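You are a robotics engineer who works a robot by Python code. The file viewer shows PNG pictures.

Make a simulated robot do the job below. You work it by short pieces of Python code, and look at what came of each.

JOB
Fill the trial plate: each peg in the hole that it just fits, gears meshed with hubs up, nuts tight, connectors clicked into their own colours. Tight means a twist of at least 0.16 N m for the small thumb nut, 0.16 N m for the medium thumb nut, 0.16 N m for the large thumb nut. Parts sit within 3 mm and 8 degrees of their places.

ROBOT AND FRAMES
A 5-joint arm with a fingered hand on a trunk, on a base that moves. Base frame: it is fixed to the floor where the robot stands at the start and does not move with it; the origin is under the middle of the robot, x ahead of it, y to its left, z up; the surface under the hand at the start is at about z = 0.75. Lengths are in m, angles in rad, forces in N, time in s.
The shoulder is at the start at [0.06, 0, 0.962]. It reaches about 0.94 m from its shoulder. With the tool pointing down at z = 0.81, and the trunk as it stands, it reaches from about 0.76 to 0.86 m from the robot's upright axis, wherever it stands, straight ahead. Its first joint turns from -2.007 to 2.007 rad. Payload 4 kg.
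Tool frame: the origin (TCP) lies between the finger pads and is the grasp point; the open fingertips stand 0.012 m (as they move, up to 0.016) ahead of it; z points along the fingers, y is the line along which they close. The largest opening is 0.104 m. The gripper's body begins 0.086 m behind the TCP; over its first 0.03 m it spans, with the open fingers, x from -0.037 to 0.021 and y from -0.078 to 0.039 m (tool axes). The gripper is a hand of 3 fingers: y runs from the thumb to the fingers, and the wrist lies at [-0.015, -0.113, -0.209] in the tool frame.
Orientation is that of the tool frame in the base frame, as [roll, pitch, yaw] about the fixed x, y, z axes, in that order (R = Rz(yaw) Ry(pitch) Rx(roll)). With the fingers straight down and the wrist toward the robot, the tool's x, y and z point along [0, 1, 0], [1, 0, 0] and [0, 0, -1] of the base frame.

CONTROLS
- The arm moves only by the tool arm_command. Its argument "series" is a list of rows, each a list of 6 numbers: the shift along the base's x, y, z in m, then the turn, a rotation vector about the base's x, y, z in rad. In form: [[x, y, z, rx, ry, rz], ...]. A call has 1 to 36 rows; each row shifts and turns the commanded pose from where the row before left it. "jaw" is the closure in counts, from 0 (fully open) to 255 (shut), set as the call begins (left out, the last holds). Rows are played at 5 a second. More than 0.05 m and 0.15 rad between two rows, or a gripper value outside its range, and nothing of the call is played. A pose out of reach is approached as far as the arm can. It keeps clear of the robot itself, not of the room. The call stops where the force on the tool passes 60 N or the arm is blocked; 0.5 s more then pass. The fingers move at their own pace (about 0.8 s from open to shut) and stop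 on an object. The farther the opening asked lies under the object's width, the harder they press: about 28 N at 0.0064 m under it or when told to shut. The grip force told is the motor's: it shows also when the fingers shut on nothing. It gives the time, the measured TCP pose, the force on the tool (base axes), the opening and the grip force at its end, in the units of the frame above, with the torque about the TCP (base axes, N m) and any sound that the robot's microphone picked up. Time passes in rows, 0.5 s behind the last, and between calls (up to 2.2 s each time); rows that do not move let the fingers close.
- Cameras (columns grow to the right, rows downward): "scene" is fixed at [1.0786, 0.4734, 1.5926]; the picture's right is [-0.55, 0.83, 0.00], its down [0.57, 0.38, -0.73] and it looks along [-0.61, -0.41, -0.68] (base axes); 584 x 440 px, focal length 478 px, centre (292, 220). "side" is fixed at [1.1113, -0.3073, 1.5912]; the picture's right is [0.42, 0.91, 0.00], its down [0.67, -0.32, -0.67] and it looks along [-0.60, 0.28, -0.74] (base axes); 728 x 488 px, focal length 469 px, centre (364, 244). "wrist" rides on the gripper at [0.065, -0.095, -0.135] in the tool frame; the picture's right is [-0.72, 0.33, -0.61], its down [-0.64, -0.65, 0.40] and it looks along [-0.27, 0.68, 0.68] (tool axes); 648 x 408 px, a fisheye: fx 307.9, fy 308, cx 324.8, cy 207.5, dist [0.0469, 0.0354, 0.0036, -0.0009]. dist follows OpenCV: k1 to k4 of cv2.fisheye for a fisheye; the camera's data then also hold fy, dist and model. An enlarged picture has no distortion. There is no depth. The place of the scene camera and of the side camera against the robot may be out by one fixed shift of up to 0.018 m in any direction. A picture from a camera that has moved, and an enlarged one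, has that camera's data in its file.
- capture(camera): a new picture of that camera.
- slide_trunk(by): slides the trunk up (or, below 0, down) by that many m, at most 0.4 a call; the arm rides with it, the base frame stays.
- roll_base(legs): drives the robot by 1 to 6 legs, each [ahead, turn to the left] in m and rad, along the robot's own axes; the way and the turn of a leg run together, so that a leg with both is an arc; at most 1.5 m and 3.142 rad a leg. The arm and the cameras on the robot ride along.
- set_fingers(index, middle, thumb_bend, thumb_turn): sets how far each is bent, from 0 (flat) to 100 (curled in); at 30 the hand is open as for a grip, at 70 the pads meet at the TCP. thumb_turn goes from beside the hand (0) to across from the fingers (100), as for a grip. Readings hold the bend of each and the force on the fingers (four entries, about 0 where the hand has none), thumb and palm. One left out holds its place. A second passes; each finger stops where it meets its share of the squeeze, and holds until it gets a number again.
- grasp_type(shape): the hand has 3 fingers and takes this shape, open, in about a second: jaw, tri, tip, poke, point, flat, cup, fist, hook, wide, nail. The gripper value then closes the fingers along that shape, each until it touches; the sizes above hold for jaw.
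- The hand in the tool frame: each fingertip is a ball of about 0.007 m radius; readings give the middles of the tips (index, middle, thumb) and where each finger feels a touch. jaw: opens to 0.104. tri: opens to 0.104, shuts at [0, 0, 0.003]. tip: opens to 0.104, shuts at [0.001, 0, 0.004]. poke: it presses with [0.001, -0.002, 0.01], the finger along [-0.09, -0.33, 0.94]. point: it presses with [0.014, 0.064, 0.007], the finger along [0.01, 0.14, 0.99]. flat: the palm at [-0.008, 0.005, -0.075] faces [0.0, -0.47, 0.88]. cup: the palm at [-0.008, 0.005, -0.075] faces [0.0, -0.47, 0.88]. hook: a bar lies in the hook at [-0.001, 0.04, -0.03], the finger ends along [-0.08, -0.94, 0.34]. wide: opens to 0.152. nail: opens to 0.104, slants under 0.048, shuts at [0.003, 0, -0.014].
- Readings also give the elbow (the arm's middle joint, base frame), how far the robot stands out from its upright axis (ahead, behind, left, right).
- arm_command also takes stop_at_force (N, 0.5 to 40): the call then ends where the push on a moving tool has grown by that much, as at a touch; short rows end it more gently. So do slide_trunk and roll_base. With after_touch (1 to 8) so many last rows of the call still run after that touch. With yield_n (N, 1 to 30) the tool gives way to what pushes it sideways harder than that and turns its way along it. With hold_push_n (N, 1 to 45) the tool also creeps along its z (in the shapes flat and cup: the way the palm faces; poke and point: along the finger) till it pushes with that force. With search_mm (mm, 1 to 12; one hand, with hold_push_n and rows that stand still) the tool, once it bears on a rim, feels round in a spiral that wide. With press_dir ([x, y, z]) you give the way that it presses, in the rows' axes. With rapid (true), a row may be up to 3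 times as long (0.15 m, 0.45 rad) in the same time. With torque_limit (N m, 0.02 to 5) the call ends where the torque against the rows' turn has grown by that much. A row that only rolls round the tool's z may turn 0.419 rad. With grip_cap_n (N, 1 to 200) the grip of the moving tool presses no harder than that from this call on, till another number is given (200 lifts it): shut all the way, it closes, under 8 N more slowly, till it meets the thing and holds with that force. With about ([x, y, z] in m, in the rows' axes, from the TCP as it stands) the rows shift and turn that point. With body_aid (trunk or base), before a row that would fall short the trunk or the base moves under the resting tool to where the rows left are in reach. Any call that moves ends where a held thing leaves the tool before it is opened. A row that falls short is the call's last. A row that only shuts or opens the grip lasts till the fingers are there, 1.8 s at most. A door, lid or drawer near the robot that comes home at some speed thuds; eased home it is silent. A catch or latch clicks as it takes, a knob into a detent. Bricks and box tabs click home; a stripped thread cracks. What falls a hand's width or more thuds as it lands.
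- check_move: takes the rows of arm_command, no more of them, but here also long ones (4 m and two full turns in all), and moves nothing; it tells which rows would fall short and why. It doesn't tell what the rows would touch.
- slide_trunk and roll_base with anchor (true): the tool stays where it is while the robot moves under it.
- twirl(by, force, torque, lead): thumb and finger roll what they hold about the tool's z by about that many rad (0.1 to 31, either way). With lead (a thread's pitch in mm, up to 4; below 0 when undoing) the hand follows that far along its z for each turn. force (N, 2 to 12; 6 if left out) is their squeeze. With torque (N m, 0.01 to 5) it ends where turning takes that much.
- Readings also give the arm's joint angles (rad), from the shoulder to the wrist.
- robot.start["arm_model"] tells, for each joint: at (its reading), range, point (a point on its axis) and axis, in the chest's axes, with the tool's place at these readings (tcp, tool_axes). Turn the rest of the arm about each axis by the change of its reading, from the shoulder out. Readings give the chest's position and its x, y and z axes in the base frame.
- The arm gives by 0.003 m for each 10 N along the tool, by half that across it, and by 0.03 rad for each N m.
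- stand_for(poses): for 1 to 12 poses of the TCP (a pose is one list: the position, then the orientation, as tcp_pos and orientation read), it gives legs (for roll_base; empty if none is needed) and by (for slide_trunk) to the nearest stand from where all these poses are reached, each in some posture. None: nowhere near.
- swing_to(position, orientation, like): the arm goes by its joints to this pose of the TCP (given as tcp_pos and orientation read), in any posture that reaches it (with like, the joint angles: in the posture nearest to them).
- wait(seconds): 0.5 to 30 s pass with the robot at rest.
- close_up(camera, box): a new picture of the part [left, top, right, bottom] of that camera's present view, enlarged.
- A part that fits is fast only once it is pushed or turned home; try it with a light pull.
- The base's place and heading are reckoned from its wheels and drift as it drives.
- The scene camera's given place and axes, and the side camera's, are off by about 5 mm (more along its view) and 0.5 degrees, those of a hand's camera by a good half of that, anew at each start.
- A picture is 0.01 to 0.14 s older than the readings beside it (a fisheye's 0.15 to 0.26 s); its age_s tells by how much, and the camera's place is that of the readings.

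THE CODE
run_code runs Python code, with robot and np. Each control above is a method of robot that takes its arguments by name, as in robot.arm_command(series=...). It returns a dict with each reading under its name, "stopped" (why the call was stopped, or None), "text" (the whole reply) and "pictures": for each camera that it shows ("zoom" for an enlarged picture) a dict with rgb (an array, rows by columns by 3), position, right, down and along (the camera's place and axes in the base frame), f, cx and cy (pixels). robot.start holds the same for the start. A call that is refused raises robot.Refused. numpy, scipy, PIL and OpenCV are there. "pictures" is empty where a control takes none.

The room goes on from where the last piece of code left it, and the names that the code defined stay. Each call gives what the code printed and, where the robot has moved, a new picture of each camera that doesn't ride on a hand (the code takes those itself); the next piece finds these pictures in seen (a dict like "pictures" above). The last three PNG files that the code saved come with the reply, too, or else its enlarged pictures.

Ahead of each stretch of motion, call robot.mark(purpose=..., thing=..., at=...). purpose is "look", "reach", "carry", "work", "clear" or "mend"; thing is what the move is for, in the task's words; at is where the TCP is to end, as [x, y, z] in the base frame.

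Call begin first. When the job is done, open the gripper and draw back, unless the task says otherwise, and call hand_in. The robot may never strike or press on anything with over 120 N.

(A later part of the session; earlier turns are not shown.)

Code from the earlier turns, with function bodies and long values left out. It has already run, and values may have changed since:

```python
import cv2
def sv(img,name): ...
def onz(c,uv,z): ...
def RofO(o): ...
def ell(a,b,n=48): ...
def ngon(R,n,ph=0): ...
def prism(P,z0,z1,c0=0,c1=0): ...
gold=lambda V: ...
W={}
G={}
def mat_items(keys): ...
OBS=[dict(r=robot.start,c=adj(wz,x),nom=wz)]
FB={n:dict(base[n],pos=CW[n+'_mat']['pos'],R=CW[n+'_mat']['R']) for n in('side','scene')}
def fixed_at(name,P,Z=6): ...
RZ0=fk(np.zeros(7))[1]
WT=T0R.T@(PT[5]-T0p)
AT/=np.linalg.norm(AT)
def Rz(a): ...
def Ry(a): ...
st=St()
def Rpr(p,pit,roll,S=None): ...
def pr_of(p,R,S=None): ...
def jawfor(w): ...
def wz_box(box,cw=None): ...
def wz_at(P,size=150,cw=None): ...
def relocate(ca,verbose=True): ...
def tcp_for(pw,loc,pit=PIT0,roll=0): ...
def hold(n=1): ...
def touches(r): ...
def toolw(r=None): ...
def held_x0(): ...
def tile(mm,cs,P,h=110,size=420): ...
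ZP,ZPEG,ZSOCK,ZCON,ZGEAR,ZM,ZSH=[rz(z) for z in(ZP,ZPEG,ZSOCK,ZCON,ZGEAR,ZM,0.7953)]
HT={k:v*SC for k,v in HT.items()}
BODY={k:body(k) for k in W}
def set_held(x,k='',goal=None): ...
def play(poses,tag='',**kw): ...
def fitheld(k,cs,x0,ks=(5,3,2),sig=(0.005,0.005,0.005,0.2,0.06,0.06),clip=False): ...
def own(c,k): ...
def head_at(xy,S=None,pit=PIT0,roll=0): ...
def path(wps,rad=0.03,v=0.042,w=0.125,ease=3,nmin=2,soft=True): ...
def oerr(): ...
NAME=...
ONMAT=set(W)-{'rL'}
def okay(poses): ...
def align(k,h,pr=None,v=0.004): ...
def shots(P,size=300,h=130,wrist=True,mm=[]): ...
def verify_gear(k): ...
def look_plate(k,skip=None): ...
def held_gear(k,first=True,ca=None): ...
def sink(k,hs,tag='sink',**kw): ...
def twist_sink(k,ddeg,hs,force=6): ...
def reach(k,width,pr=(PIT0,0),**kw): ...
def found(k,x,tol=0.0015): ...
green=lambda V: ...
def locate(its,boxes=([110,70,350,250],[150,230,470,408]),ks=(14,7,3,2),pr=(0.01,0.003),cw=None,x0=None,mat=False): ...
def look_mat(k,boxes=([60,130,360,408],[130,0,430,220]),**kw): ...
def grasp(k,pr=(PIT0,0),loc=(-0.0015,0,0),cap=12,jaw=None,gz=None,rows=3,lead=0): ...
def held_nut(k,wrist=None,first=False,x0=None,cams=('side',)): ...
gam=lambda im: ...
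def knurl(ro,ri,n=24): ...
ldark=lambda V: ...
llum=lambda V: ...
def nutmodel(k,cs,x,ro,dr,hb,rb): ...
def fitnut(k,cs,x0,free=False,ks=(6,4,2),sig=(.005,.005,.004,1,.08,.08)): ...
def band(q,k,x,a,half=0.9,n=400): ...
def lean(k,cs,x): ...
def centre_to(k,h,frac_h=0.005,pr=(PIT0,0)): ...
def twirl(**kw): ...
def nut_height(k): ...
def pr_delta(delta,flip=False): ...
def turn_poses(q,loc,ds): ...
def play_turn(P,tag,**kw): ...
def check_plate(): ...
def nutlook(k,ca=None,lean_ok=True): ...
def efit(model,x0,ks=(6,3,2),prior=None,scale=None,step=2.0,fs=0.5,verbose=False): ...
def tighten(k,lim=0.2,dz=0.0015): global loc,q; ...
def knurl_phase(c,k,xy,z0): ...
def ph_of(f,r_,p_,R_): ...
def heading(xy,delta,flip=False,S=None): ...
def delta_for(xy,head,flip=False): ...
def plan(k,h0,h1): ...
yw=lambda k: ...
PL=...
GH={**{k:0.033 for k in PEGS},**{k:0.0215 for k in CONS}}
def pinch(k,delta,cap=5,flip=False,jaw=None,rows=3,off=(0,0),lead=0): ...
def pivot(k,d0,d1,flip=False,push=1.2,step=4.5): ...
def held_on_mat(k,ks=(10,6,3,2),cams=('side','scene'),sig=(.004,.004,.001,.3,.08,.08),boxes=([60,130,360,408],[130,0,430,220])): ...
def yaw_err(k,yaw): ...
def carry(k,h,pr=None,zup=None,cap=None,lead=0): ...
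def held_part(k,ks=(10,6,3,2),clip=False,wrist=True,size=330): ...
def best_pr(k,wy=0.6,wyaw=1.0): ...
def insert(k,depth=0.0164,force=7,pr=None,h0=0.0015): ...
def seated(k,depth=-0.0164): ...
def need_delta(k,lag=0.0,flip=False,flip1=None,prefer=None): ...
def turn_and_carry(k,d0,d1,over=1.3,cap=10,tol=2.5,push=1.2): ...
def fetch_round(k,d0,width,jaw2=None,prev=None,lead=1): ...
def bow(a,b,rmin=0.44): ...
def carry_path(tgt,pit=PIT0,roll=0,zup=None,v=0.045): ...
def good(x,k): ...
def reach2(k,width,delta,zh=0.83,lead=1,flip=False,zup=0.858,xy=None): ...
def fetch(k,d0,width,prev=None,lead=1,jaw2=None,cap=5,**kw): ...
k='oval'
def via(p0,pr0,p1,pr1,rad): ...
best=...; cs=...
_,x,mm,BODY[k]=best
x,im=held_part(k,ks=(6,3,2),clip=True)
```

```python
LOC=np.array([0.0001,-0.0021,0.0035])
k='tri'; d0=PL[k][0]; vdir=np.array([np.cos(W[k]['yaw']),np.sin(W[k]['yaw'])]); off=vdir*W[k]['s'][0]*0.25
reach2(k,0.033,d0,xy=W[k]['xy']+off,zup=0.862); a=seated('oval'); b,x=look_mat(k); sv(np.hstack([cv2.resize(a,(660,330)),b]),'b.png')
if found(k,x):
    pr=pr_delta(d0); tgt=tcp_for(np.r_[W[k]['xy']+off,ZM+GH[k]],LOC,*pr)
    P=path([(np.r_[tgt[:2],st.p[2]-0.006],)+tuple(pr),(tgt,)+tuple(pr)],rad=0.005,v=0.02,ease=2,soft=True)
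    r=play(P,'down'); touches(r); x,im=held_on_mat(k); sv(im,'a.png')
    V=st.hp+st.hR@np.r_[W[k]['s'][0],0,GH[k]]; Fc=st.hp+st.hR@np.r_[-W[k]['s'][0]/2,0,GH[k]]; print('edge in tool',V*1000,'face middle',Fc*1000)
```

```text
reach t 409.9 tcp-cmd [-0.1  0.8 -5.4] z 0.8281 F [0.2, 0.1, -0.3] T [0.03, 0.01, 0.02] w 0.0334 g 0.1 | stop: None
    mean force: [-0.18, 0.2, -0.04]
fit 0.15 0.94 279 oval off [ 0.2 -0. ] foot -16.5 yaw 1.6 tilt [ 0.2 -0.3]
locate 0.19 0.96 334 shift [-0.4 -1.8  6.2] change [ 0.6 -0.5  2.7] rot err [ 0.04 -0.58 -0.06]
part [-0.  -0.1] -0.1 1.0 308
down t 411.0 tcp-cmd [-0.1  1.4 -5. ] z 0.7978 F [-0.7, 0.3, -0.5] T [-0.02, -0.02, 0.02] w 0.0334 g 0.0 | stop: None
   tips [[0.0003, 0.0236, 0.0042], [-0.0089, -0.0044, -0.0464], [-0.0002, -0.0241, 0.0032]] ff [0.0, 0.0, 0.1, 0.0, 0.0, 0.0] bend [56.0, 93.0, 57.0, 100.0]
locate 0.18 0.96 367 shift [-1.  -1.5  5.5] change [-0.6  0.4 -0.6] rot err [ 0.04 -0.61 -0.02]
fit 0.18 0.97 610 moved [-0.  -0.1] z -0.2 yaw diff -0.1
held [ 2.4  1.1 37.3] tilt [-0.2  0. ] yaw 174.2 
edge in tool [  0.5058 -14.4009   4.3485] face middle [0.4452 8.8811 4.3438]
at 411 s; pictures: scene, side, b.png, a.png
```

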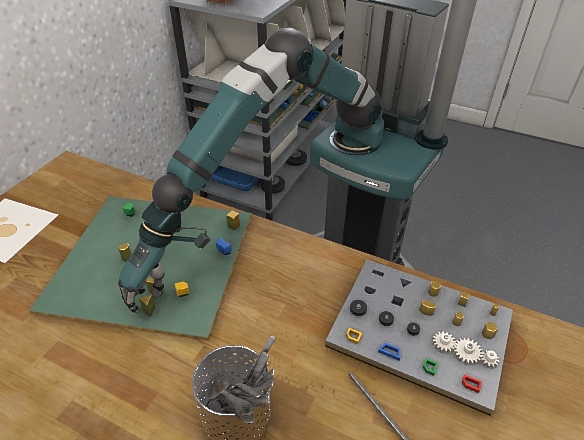

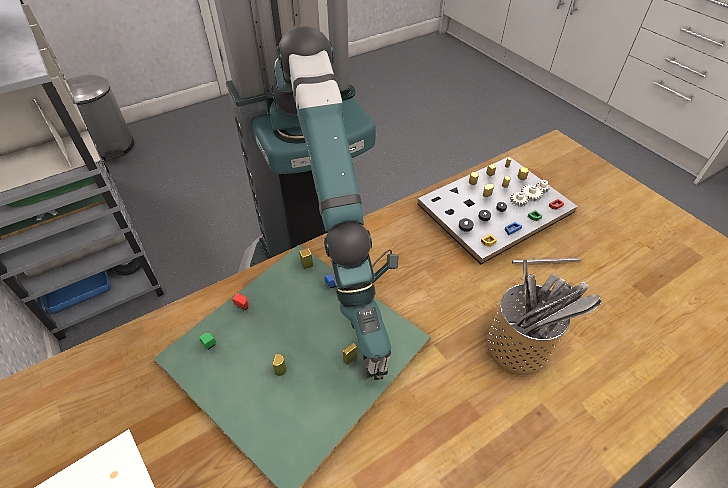

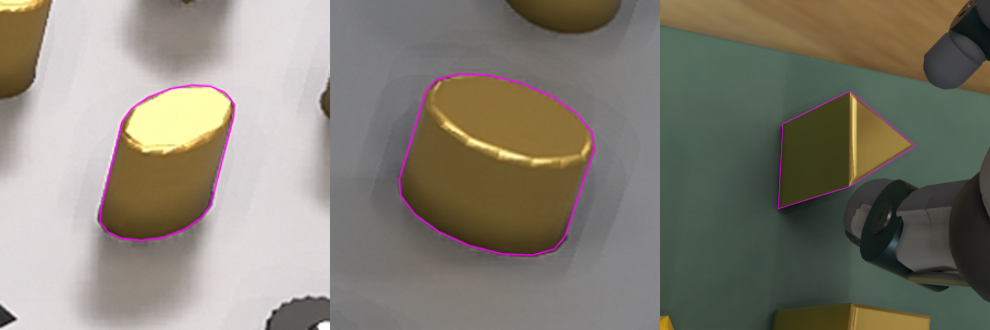

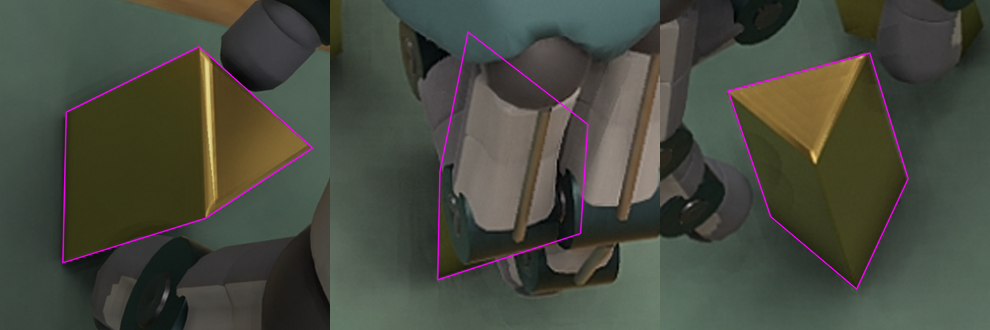

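```python
r=play(hold(3),'close',jaw=255,grip_cap_n=5); touches(r); ONMAT.discard(k)
x,im=held_on_mat(k); sv(im,'b.png'); W[k]['xy']=x[:2]; W[k]['yaw']=x[3]
d1=need_delta(k,prefer=PL[k][1]); print(np.degrees(d1))
```

```text
close t 412.7 tcp-cmd [ 0.1  1.3 -5.3] z 0.7975 F [0.0, 0.3, 0.4] T [-0.01, -0.01, -0.01] w 0.0167 g 4.9 | stop: None
    mean force: [-0.07, -0.08, 0.12] / touch: [[-0.0004, 0.0099, 0.0038], -, [0.0006, -0.0124, 0.0031]]
   tips [[0.0009, 0.0154, 0.0043], [-0.0088, -0.0044, -0.0543], [-0.0001, -0.0184, 0.0028]] ff [5.6, 0.0, 0.0, 0.1, 5.4, 0.1] bend [63.0, 98.0, 62.0, 100.0]
locate 0.17 0.96 317 shift [-1.1 -1.5  6.4] change [-0.1 -0.   0.9] rot err [ 0.05 -0.6  -0.07]
fit 0.14 0.98 522 moved [ 0.  -0.1] z -0.2 yaw diff -0.9
held [ 2.4  1.1 36.4] tilt [-0.2  0.6] yaw 173.4 
24.47630730875388
at 413 s; pictures: scene, side, b.png
```

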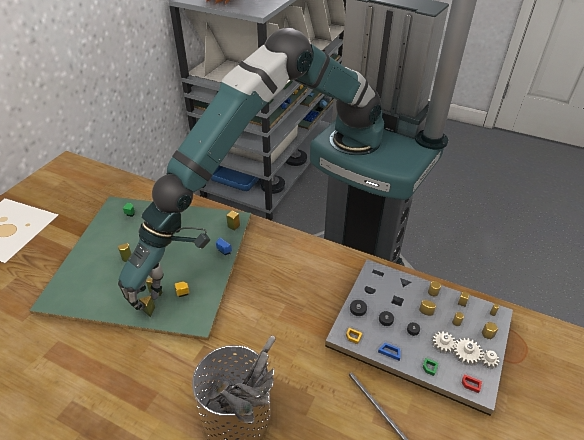

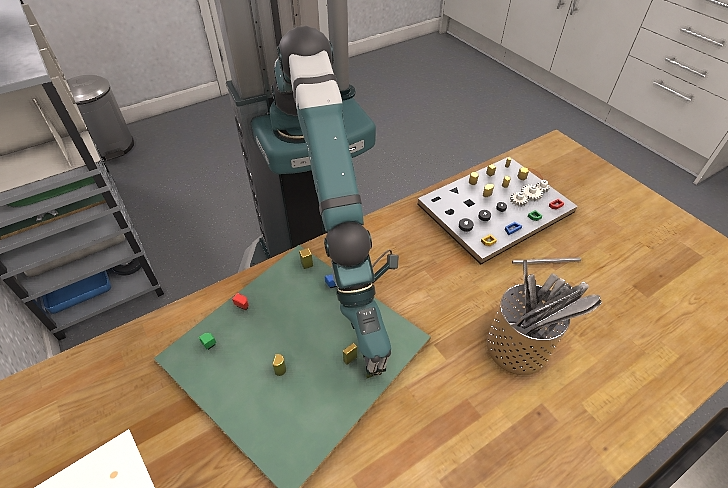

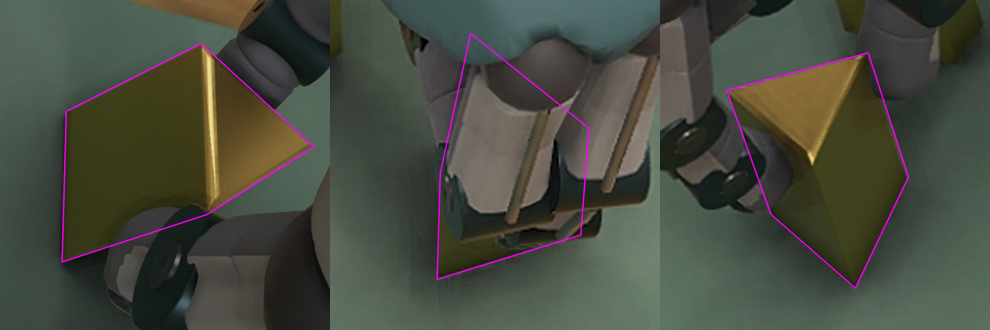

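```python
LOC0=LOC.copy(); LOC=np.array([0.0004,0.0011,0.0035])
try: x=turn_and_carry(k,d0,d1,over=2.5,push=1.0,cap=8)
finally: LOC=LOC0
```

```text
pivot t 414.4 tcp-cmd [-1.2  0.1 -4.9] z 0.7977 F [0.3, 0.4, -0.3] T [0.0, 0.0, 0.01] w 0.0034 g 0.1 | stop: stopped in row 6: the held thing left the tool; the commanded pose is now the measured one
    stopped in row 6: the held thing left the tool; the commanded pose is now the measured one
   tips [[0.0013, 0.008, 0.0043], [-0.0085, -0.0043, -0.0481], [0.0005, -0.0116, 0.0026]] ff [0.1, 0.0, 0.0, 0.0, 0.0, 0.1] bend [68.0, 93.0, 67.0, 100.0]
hand turned 23.9
held [12.9  1.1 33.8] tilt [0. 0.] yaw 197.2 
locate 1.32 0.35 62 shift [-0.6  0.6 10.5] change [0.5 2.1 4.1] rot err [ 0.03 -0.05 -0.04]
fit 0.27 0.62 24 moved [1.9 1.5] z 0.0 yaw diff -10.1
held [13.7  4.4 29. ] tilt [-0.1  0.6] yaw 187.1 
yaw error to come -7.6
HOLD
at 414 s; pictures: scene, side, b.png
```

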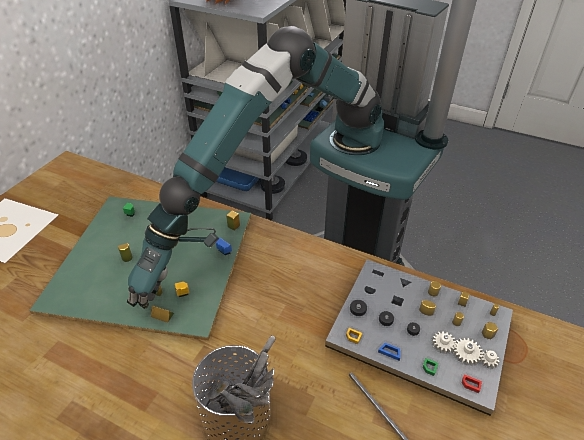

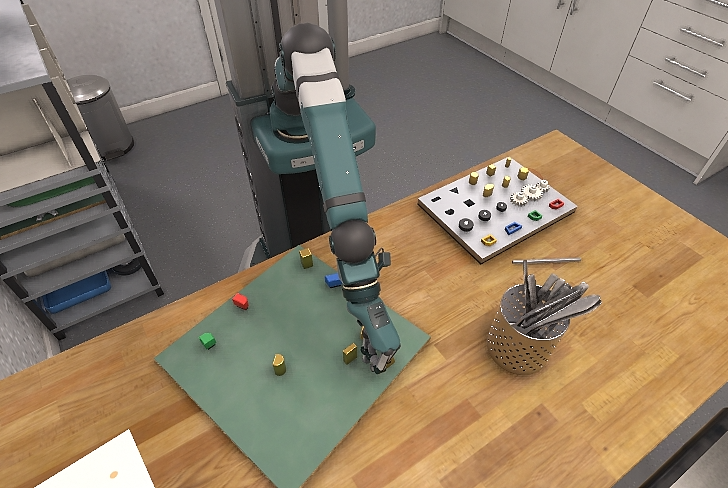

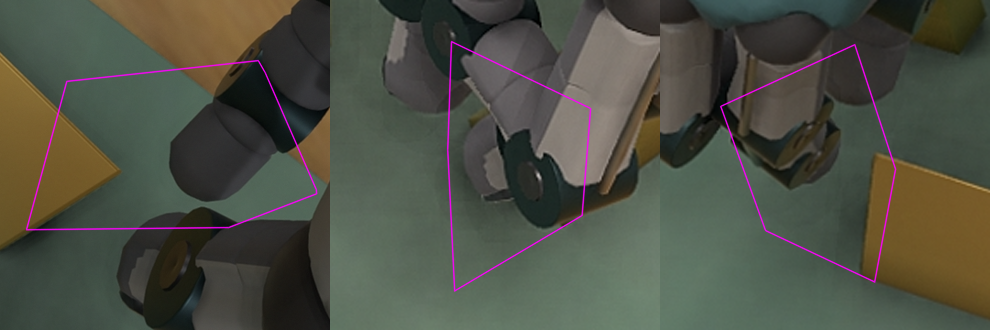

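```python
st.t=np.array([-0.001,-0.0015,0.0064]); print(oerr(),st.r['tcp_pos'],st.p)
Pc=onz(FB['scene'],(162,313),ZM+0.01); print(Pc)
s7=fixed_at('scene',Pc); s6=fixed_at('side',Pc); w0=robot.capture(camera='wrist')['pictures']['wrist']['rgb']
sv(np.hstack([s7['img'][:408],w0]),'a.png')
```

```text
[ 7.4   1.29 -8.35] [0.7368, -0.1116, 0.7977] [ 0.738  -0.1117  0.8026]
[ 0.7321 -0.0809  0.7701]
at 414 s; pictures: a.png
```

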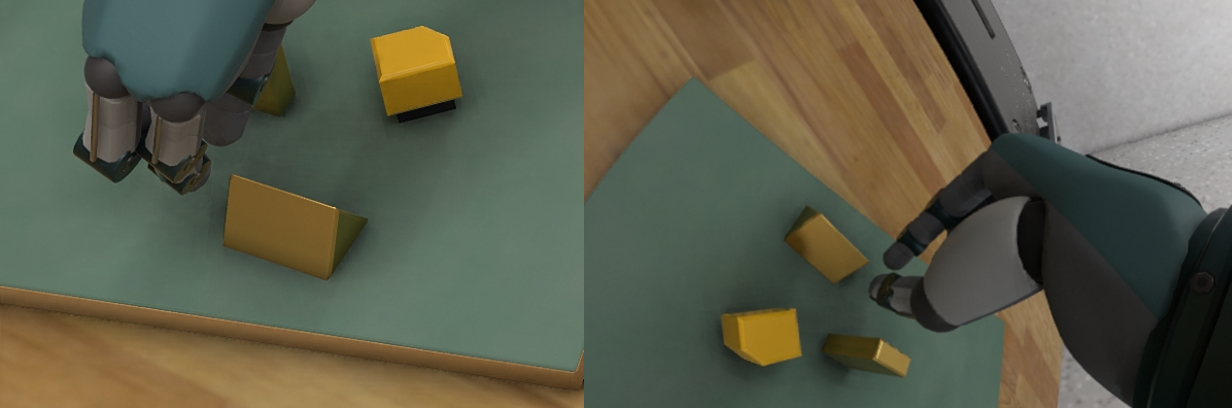

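```python
def sync_all():
    st.p=np.array(st.r['tcp_pos']); st.R=RofO(st.r['orientation'])
sync_all(); st.t=np.zeros(3)
ca=locate(mat_items(list(ONMAT)),boxes=([60,130,360,408],[130,0,430,220]),mat=True,pr=(0.01,0.006)); relocate(ca)
RT=W['tri']['s'][0]; TRI=prism(ngon(RT,3),0,HT['tri'],0.0008,0.0008)
def lying(y,ang=np.pi/2):
    # y: middle (x,y), heading of foot->top; ang: lean from upright
    R=Rz(y[2])@Ry(ang)@Rz(np.pi); c0=np.r_[y[:2],ZM+0.0003+RT/2]
    return c0-R@[0,0,HT['tri']/2],R
cs=[wz_at(Pc,110,ca),s7]
def model(y):
    p,R=lying(y); return [(c,TRI@R.T+p,True,gold,own(c,'tri')) for c in cs]
y,i=efit(model,[0.737,-0.079,np.radians(100)],ks=(20,10,5,3,2),scale=[1e-3,1e-3,.03]); print(y[:2],np.degrees(y[2]),i['med'],i['inl'],i['n']); LY=y
p,R=lying(y); print('foot end',p,'top end',p+R@[0,0,HT['tri']],'stood at',W['tri']['xy'],'psi',np.degrees(head_at(y[:2])))
big=wz_at(np.r_[y[:2],ZM+0.01],62,ca)
sv(np.hstack([tile(model(y),cs,np.r_[y[:2],ZM+0.01],h=130,size=400),cv2.resize(big['img'],(400,400))]),'a.png')
```

```text
locate 0.19 1.0 332 shift [-1.7 -1.3  1.9] change [-1.7 -1.3  1.9] rot err [-0.44 -0.44  0.56]
[ 0.731 -0.082] 103.71605732606415 0.2443423120035818 0.8109028960817717 587
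foot end [ 0.7361 -0.1027  0.7681] top end [ 0.726  -0.0613  0.7681] stood at [ 0.7423 -0.1094] psi -8.334531941232262
at 414 s; pictures: a.png
```

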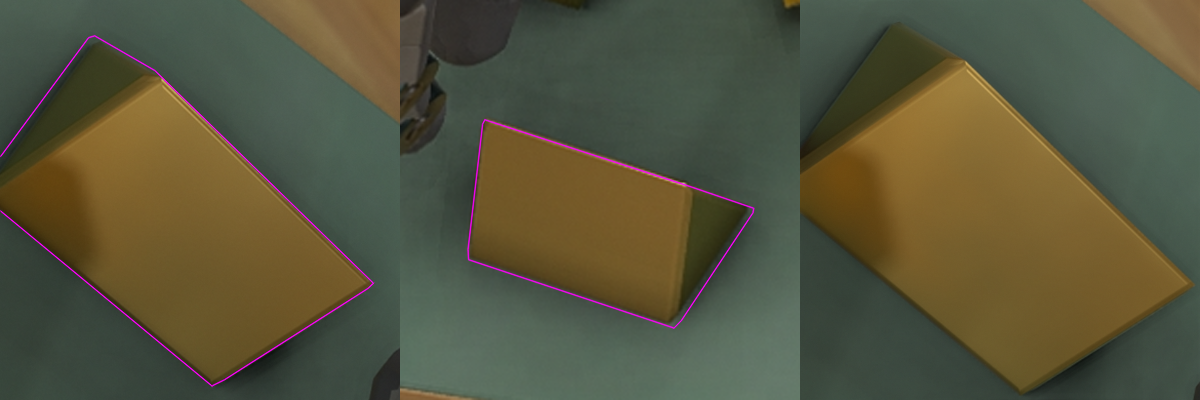

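```python
k='tri'; ax=np.array([np.cos(LY[2]),np.sin(LY[2])]); P0=LY[:2]+ax*(0.033-HT[k]/2)
dA=delta_for(P0,LY[2]-np.pi/2); pr=pr_delta(dA); print(np.degrees(dA))
tgt=tcp_for(np.r_[P0,ZM+0.0115],LOC,*pr)
robot.mark(purpose='mend',thing=NAME[k],at=list(tgt))
P=path([(np.r_[tgt[:2],st.p[2]+0.004],)+tuple(pr),(tgt,)+tuple(pr)],rad=[(0.012,0.008)],v=0.014,ease=2); P+=P[-1:]
if okay(P):
    r=play(P,'down',jaw=jawfor(0.028)); touches(r)
    ca=locate(mat_items(list(ONMAT)),boxes=([60,130,360,408],[130,0,430,220]),mat=True,pr=(0.01,0.006)); relocate(ca)
    pw,Rw=toolw(); print('pinch minus aim',(pw+Rw@LOC-np.r_[P0,ZM+0.0115])*1000)
    a,cs=shots(np.r_[LY[:2],ZM+0.01],size=330); sv(a,'a.png')
```

```text
19.853239427782643
down t 416.2 tcp-cmd [ 0.9  0.7 -2.4] z 0.7745 F [0.0, 0.2, 0.7] T [0.02, 0.03, 0.0] w 0.0293 g 0.0 | stop: None
   tips [[-0.0002, 0.0214, 0.0037], [-0.0088, -0.0041, -0.0469], [-0.0002, -0.0217, 0.0031]] ff [0.0, 0.1, 0.0, 0.0, 0.0, 0.0] bend [59.0, 93.0, 60.0, 100.0]
locate 0.13 0.99 304 shift [-1.6 -1.   2. ] change [0.1 0.3 0.2] rot err [-0.1  -0.64  0.32]
pinch minus aim [-0.087  -0.3156 -0.1532]
at 416 s; pictures: scene, side, a.png
```

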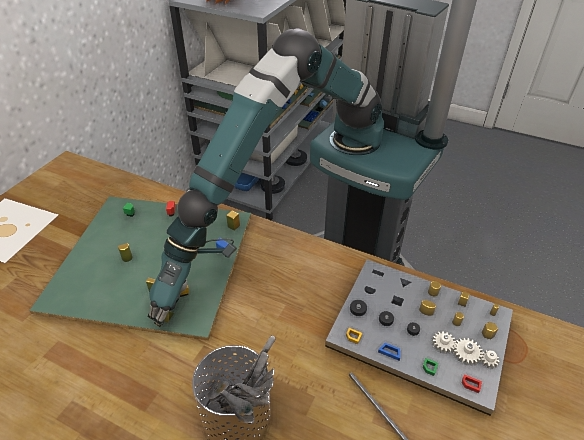

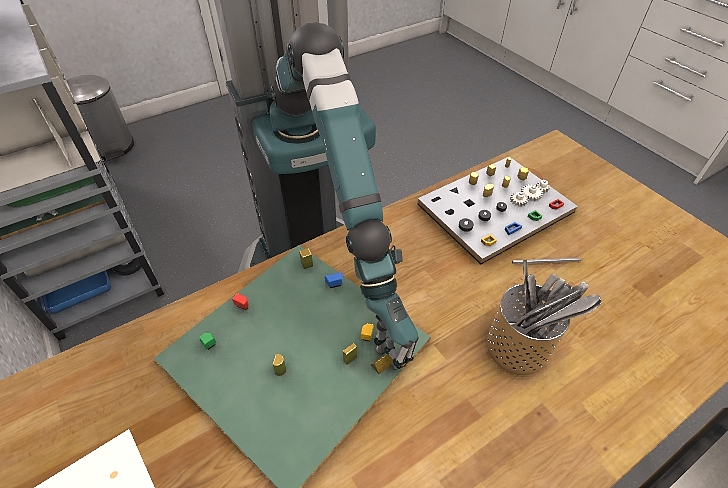

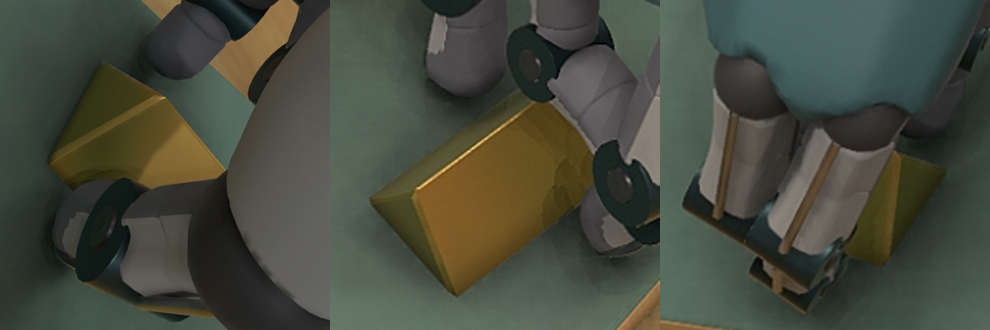

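```python
r=play(hold(3),'close',jaw=255,grip_cap_n=8); touches(r)
a,cs=shots(np.r_[LY[:2],ZM+0.01],size=330); sv(a,'a.png')
```

```text
close t 417.9 tcp-cmd [ 1.4  0.3 -0.3] z 0.7766 F [0.0, -0.7, 1.3] T [-0.03, -0.03, 0.02] w 0.0128 g 5.2 | stop: None
    mean force: [-0.2, -0.02, 0.69] / touch: [[0.0012, 0.0072, 0.0062], -, [0.0011, -0.0095, 0.0054]]
   tips [[0.001, 0.0123, 0.0033], [-0.0084, -0.0039, -0.0543], [-0.0002, -0.0142, 0.003]] ff [4.5, 0.0, 0.1, 0.1, 4.7, 0.0] bend [66.0, 98.0, 64.0, 100.0]
at 418 s; pictures: scene, side, a.png
```

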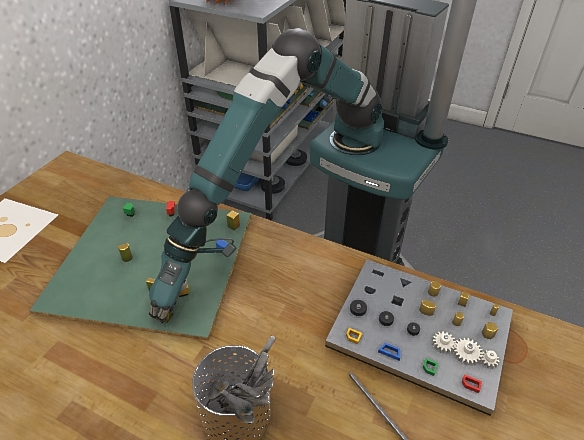

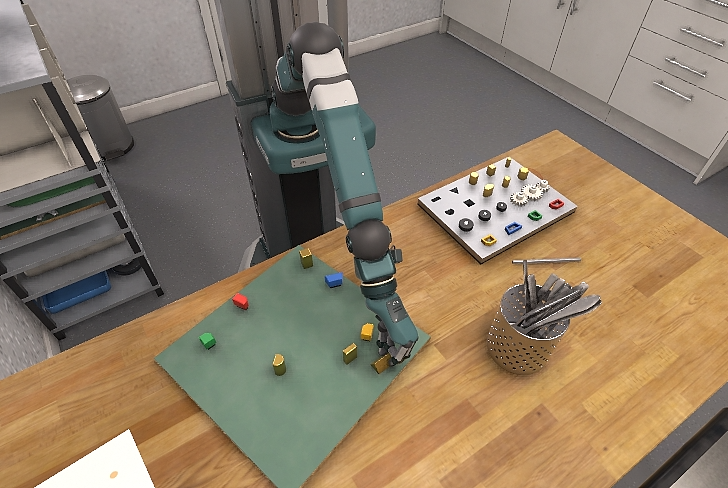

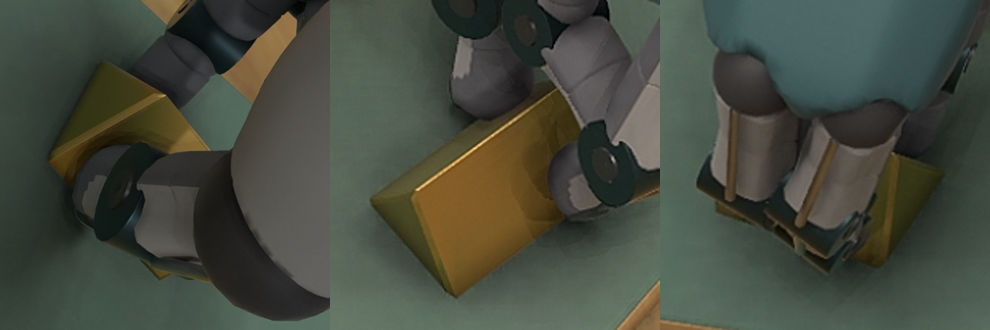

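```python
def beta_of(d): return -np.arcsin(np.clip(np.tan(d)*AT[1]/AT[2],-1,1))   # >0: hand leans right
def d_of(b): return -np.arctan(np.sin(b)*AT[2]/AT[1])
bA=beta_of(dA); print(np.degrees(bA))
def erect_poses(alphas,extra=0.0):
    P=[]
    for al in np.radians(alphas):
        pr=pr_delta(d_of(bA+al)); z=0.0344*np.sin(np.radians(13)+al)+0.0035*np.cos(al)+extra*min(1,al/0.3)
        p=tcp_for(np.r_[P0,ZM+0.0003+z],LOC,*pr); P.append((p,Rpr(p,*pr)))
    return P
P=erect_poses([2,6,11,16,21,26,29,30,30],0.001)
if okay(P):
    r=play_turn(P,'raise')
    a,cs=shots(np.r_[LY[:2],ZM+0.015],size=330); sv(a,'a.png')
```

```text
-15.788162144139921
Traceback (most recent call last):
  File "code102", line 13, in <module>
    r=play_turn(P,'raise')
  File "code60", line 19, in play_turn
    rows=rows_of(P); p0,R0=st.p,st.R; r=robot.arm_command(series=rows,**kw); st.p,st.R=P[-1]
                                        ~~~~~~~~~~~~~~~~~^^^^^^^^^^^^^^^^^^
Refused: row 4 steps farther than a row can; nothing moved
at 418 s; pictures: scene, side
```

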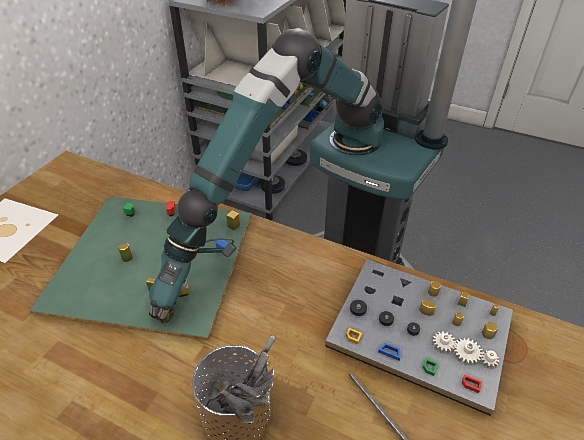

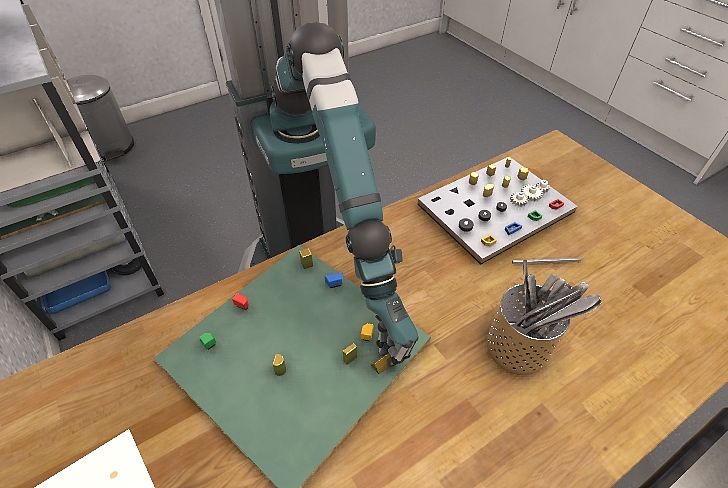

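```python
P=erect_poses([2,5.5,9.5,13.5,17.5,21.5,25.5,28.5,30],0.001)
r=play_turn(P,'raise')
a,cs=shots(np.r_[LY[:2],ZM+0.015],size=330); sv(a,'a.png')
```

```text
raise t 420.2 tcp-cmd [ 0.5 -0.3  0.7] z 0.794 F [0.1, 0.4, 1.0] T [-0.02, -0.02, -0.01] w 0.0012 g 3.7 | stop: None
   tips [[0.0019, 0.004, 0.003], [-0.0071, -0.0028, -0.0543], [0.0005, -0.0067, 0.0026]] ff [0.0, 0.1, 0.0, 0.0, 0.0, 0.0] bend [71.0, 98.0, 72.0, 100.0]
   heading -19.1 ori err [-0.07  0.26  0.24]
at 420 s; pictures: scene, side, a.png
```

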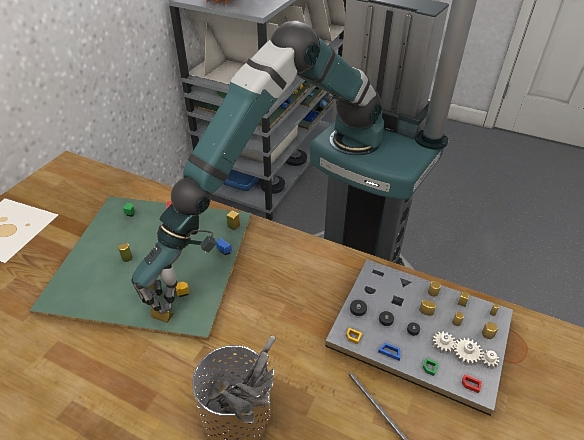

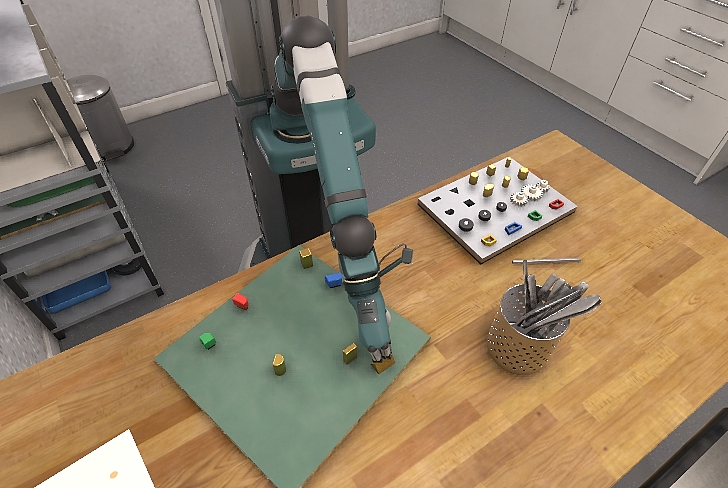

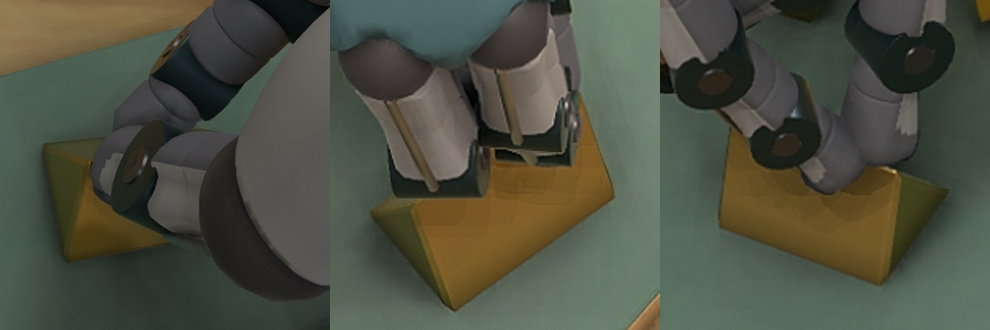

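```python
ca=locate(mat_items(list(ONMAT)),boxes=([60,130,360,408],[130,0,430,220]),mat=True,pr=(0.01,0.006)); relocate(ca)
def tripose(y):  # y: foot edge middle (x,y,z), heading, raise angle, roll about the axis
    R=Rz(y[3])@Ry(np.pi/2-y[4])@Rz(np.pi+y[5]); return y[:3]-R@[-RT/2,0,0],R
def fit_tri(y0,ca=None,ks=(8,4,2),sig=(.004,.004,.0005,.2,.25,.02),cams=('side','scene'),size=330):
    y0=np.array(y0,float); p,R=tripose(y0); mid=p+R@[0,0,0.02]
    cs=([wz_at(mid,135,ca)] if ca else [])+[fixed_at(n,mid) for n in cams]
    def model(y):
        p,R=tripose(y); return [(c,TRI@R.T+p,True,gold,own(c,'tri')) for c in cs]
    y,i=efit(model,y0,ks=ks,scale=[1e-3]*3+[.03]*3,prior=lambda y:(y-y0)/np.array(sig))
    print('tri edge',y[:2],round((y[2]-ZM)*1000,1),'heading, raise, roll',np.degrees(y[3:]).round(1),round(i['med'],2),round(i['inl'],2),i['n'])
    return y,tile(model(y),cs,mid,h=125,size=size)
TY,im=fit_tri(np.r_[LY[:2]-ax*HT[k]/2,ZM+0.0003,LY[2],0,0],ca,sig=(.004,.004,.0002,.2,.002,.002))
ax=np.array([np.cos(TY[3]),np.sin(TY[3])]); S0,N0=0.005,0.0208
PB=np.r_[TY[:2]+ax*S0,ZM+0.0003+N0]; dA=delta_for(PB[:2],TY[3]-np.pi/2); pr=pr_delta(dA); tgt=tcp_for(PB,LOC,*pr); print(np.degrees(dA))
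robot.mark(purpose='mend',thing=NAME[k],at=list(tgt))
P=path([(np.r_[st.p[:2]*0.5+tgt[:2]*0.5,st.p[2]+0.008],)+tuple((np.array(pr)+pr_of(st.p,st.R))/2),(tgt+[0,0,0.012],)+tuple(pr),(tgt,)+tuple(pr)],rad=0.02,v=0.014,ease=2); P+=P[-1:]
if okay(P):
    r=play(P,'down',jaw=jawfor(0.016)); touches(r)
    ca=locate(mat_items(list(ONMAT)),boxes=([60,130,360,408],[130,0,430,220]),mat=True,pr=(0.01,0.006)); relocate(ca)
    TY,im=fit_tri(TY,ca,sig=(.004,.004,.0002,.2,.002,.002)); sv(im,'a.png')
    def ball_in_peg(y):
        p,R=tripose(y); pw,Rw=toolw(); v=R.T@(pw+Rw@LOC-p); print('pinch in peg: s',round(v[2]*1000,1),'n',round((v[0]+RT/2)*1000,1),'side',round(v[1]*1000,1)); return v
    ball_in_peg(TY)
```

```text
locate 0.11 1.0 167 shift [-2.  -0.3  1.5] change [-0.3  0.7 -0.5] rot err [-0.32  0.    0.37]
tri edge [ 0.7357 -0.1038] 0.6 heading, raise, roll [101.7   0.1   0. ] 0.3 0.75 459
20.02871807538057
down t 422.9 tcp-cmd [ 0.2  1.2 -0.2] z 0.7859 F [0.9, -0.2, -0.6] T [0.0, 0.02, 0.01] w 0.0159 g 0.1 | stop: None
   tips [[0.0001, 0.0145, 0.004], [-0.0095, -0.0031, -0.0467], [-0.0011, -0.016, 0.003]] ff [0.1, 0.1, 0.0, 0.0, 0.1, 0.0] bend [63.0, 93.0, 64.0, 100.0]
locate 0.2 1.0 353 shift [-0.7 -0.8  2.7] change [ 1.3 -0.5  1.1] rot err [-0.14 -0.34  0.44]
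tri edge [ 0.736  -0.1037] 0.7 heading, raise, roll [102.1   0.   -0.1] 0.16 0.93 574
pinch in peg: s 5.8 n 19.3 side -1.4
at 423 s; pictures: scene, side, a.png
```

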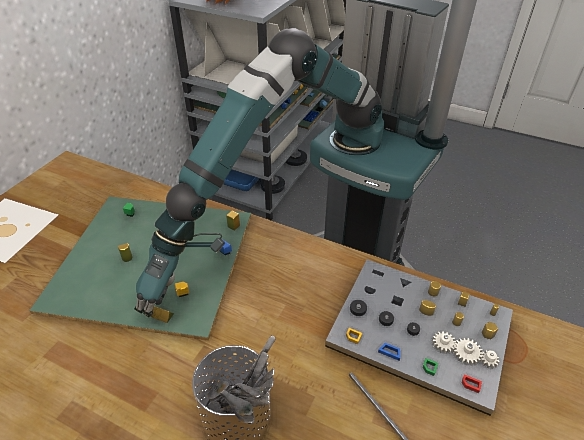

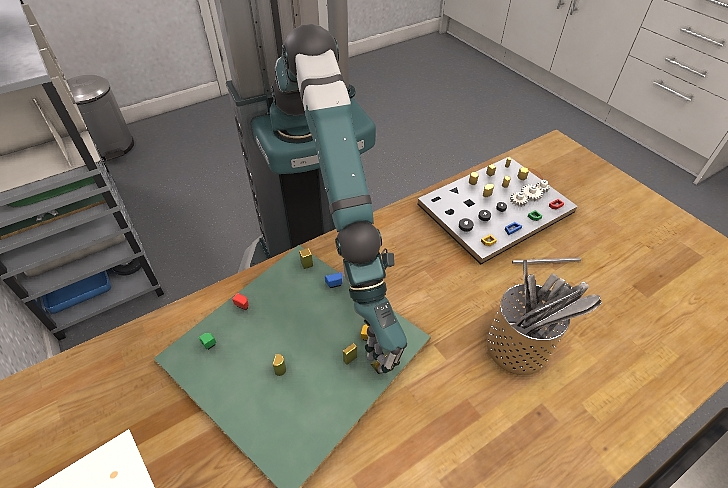

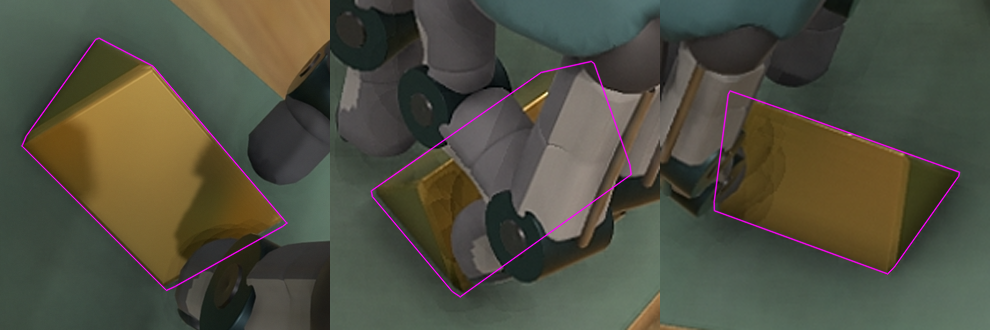

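```python
ax=np.array([np.cos(TY[3]),np.sin(TY[3])]); side=np.array([ax[1],-ax[0]])
PB=np.r_[TY[:2]+ax*0.0048-side*0.0003,TY[2]+0.0208]; tgt=tcp_for(PB,LOC,*pr); Rr=Rpr(tgt,*pr)
r=play([(tgt,Rr)]*4,'close',jaw=255,grip_cap_n=5); touches(r)
r=play([(tgt-[0,0,d],Rr) for d in(0.001,0.002,0.003,0.0035,0.0035,0.0035)],'load'); touches(r)
sv(wz_box([230,200,380,350])['img'][::2,::2],'a.png')
```

```text
close t 424.1 tcp-cmd [ 0.9  0.8 -0.4] z 0.7872 F [-0.2, -1.5, 0.9] T [-0.03, -0.02, 0.0] w 0.0035 g 5.0 | stop: None
    mean force: [-0.11, -0.04, 0.43] / touch: [[0.0022, 0.0006, 0.0072], -, [0.001, -0.0023, 0.0056]]
   tips [[0.0022, 0.0065, 0.0033], [-0.0094, -0.0032, -0.0502], [-0.0003, -0.0083, 0.0021]] ff [3.2, 0.1, 0.1, 0.1, 3.9, 0.0] bend [70.0, 95.0, 68.0, 100.0]
load t 425.4 tcp-cmd [1. 1. 3.] z 0.7871 F [0.1, -0.4, 5.9] T [0.0, 0.02, 0.0] w 0.0009 g 4.9 | stop: None
    mean force: [-0.28, 0.16, 5.24] / touch: [[0.0017, 0.0013, 0.0064], -, [0.0011, -0.0026, 0.005]]
   tips [[0.0029, 0.006, 0.0035], [-0.0086, -0.0017, -0.0571], [-0.0003, -0.0083, 0.0021]] ff [5.3, 0.0, 0.1, 0.0, 5.4, 0.0] bend [70.0, 100.0, 69.0, 100.0]
at 425 s; pictures: scene, side, a.png
```

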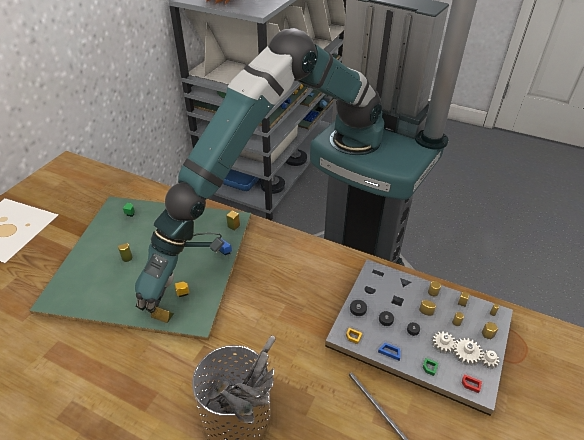

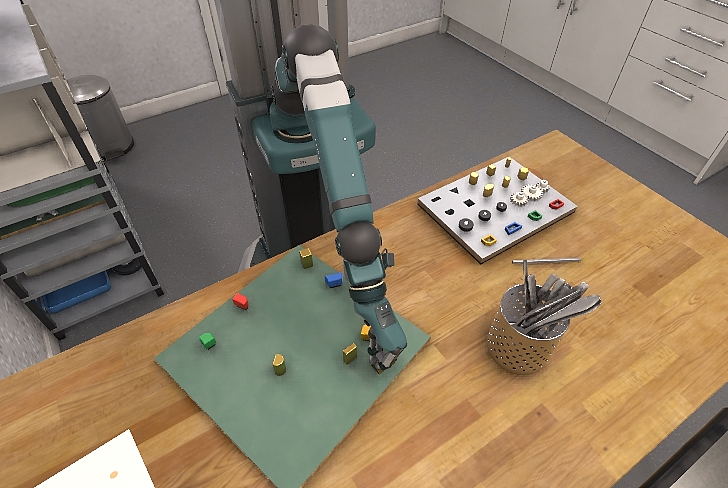

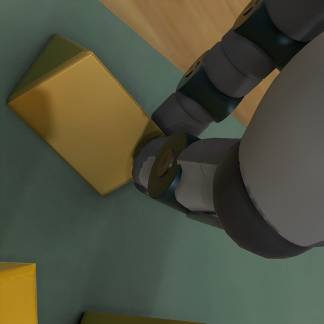

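```python
c_start=st.p.copy(); R_b=st.R.copy()
def arc(al,b,lead):
    al=np.radians(al); sh=np.array([np.cos(al),np.sin(al)]); nh=np.array([-np.sin(al),np.cos(al)])
    return (0.004+0.0025*al-lead)*sh+(0.022-b)*nh
def arc_poses(steps):
    P=[]
    for al,b,lead in steps:
        d=arc(al,b*1e-3,lead*1e-3)-arc(0,0.0047,0); p=c_start+np.r_[ax*d[0],d[1]]; P.append((p,Rpr(p,*pr)))
    return P
P=arc_poses([(0,5,0.8),(3,5.2,1.5),(8,5.2,1.5),(14,5.2,1.5),(20,5,1.5),(26,4.8,1.5),(31,4.5,1.5),(35,4.3,1.5),(35,4.3,1.5),(35,4.3,1.5)])
r=play(P,'tilt'); touches(r)
ca=locate(mat_items(list(ONMAT)),boxes=([60,130,360,408],[130,0,430,220]),mat=True,pr=(0.01,0.006))
res=[fit_tri(np.r_[TY[:4],np.radians(a),0],ca,ks=(12,6,3,2)) for a in(30,)]
TY1,im=res[0]; sv(im,'a.png')
```

```text
tilt t 427.5 tcp-cmd [1.  0.5 2.6] z 0.7863 F [-1.4, -1.1, 4.9] T [0.0, 0.01, -0.01] w 0.0009 g 4.6 | stop: None
    mean force: [-0.81, 0.09, 5.04] / touch: [[0.0025, 0.0012, 0.0059], -, [0.0028, -0.0026, 0.0054]]
   tips [[0.0021, 0.0044, 0.0042], [-0.0086, -0.0017, -0.0571], [-0.0002, -0.0083, 0.0029]] ff [4.9, 0.0, 0.0, 0.0, 5.6, 0.0] bend [70.0, 100.0, 69.0, 100.0]
locate 0.19 1.0 350 tri edge [ 0.7367 -0.1028] -0.3 heading, raise, roll [104.1  27.1  -1.2] 0.35 0.82 541
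at 428 s; pictures: scene, side, a.png
```

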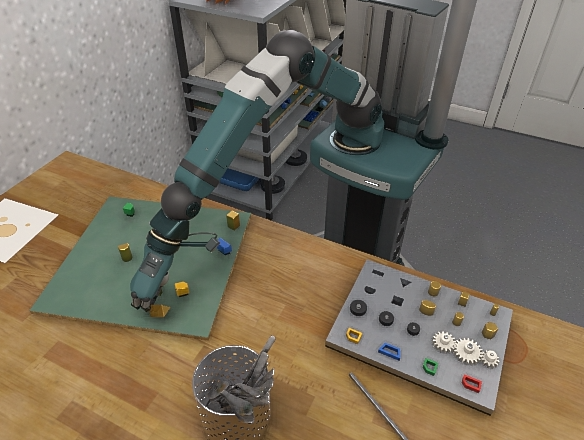

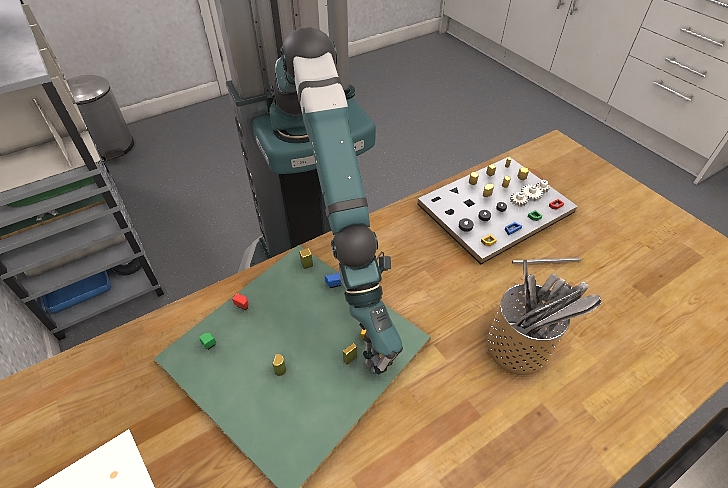

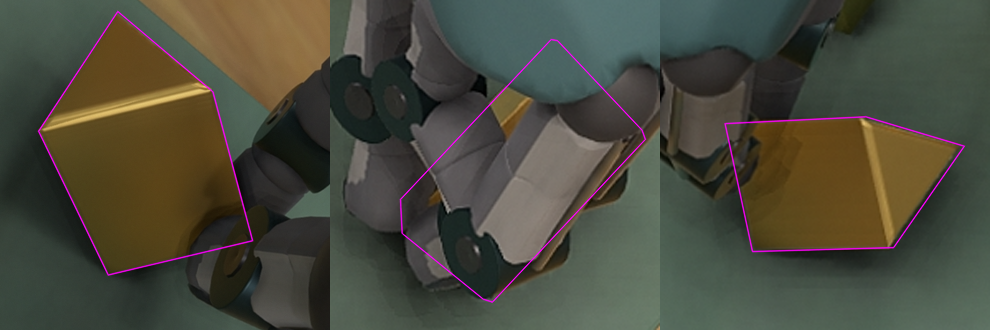

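```python
import inspect
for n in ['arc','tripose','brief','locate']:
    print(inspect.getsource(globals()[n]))
print(st.r['text'])
ca=locate(mat_items(list(ONMAT)),boxes=([60,130,360,408],[130,0,430,220]),mat=True,pr=(0.01,0.006))
y,im=fit_tri(TY1,ca,size=440); ball_in_peg(y); sv(im,'a.png')
a=robot.capture(camera='side')['pictures']['side']['rgb']; b=robot.capture(camera='scene')['pictures']['scene']['rgb']
sv(a,'b.png'); sv(b,'c.png')
```

```text
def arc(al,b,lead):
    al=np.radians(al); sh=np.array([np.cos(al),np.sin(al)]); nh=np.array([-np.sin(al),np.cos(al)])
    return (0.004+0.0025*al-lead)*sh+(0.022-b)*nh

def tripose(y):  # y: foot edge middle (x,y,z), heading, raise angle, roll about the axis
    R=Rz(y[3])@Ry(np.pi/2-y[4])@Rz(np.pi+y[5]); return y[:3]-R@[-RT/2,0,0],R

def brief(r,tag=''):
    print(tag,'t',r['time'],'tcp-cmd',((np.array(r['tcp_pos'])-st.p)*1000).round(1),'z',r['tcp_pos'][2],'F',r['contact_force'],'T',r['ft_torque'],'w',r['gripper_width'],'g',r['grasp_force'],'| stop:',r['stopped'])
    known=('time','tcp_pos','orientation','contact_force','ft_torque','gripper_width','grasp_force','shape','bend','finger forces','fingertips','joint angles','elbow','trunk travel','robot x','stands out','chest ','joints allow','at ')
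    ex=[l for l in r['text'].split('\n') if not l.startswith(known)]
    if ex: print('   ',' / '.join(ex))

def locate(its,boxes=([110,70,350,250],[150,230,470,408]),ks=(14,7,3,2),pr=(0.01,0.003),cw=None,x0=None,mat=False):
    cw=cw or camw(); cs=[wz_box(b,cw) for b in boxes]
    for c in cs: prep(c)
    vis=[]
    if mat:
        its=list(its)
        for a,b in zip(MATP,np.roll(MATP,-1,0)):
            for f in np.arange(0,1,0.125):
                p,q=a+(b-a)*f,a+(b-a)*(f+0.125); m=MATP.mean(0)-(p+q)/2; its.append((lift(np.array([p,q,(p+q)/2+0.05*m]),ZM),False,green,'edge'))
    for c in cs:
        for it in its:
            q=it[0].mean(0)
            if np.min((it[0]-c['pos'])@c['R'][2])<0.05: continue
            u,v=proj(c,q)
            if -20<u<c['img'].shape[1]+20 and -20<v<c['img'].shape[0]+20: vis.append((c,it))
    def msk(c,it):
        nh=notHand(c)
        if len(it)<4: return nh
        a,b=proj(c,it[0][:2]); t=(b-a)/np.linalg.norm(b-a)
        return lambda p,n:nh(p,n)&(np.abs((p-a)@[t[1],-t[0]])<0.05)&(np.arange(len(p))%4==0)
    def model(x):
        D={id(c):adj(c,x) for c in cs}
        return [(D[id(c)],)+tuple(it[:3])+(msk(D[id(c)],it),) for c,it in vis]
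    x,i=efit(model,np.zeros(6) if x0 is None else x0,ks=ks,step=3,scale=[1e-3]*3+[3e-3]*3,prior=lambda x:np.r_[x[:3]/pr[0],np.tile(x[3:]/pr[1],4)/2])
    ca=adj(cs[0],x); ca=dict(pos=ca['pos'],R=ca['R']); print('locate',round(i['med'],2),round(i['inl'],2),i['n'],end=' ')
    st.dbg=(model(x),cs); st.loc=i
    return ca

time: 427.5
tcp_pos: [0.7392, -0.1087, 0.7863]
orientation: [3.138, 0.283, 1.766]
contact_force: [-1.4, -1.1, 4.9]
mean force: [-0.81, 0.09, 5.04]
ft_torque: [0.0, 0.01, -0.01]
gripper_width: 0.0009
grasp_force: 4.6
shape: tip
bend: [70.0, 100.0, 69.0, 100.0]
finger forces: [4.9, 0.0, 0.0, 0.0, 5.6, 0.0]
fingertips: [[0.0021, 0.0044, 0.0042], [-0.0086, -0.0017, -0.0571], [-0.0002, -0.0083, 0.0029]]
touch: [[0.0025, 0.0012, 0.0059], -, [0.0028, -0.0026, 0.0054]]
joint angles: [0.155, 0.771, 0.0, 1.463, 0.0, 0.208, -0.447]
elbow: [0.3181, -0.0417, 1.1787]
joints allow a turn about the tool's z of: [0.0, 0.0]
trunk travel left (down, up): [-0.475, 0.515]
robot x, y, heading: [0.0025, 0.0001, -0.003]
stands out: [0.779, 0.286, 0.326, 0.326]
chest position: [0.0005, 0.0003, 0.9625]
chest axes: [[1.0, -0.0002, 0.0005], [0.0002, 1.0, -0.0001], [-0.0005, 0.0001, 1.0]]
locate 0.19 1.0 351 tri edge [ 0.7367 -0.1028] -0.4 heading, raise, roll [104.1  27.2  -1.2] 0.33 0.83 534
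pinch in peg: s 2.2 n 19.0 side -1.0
at 428 s; pictures: a.png, b.png, c.png
```

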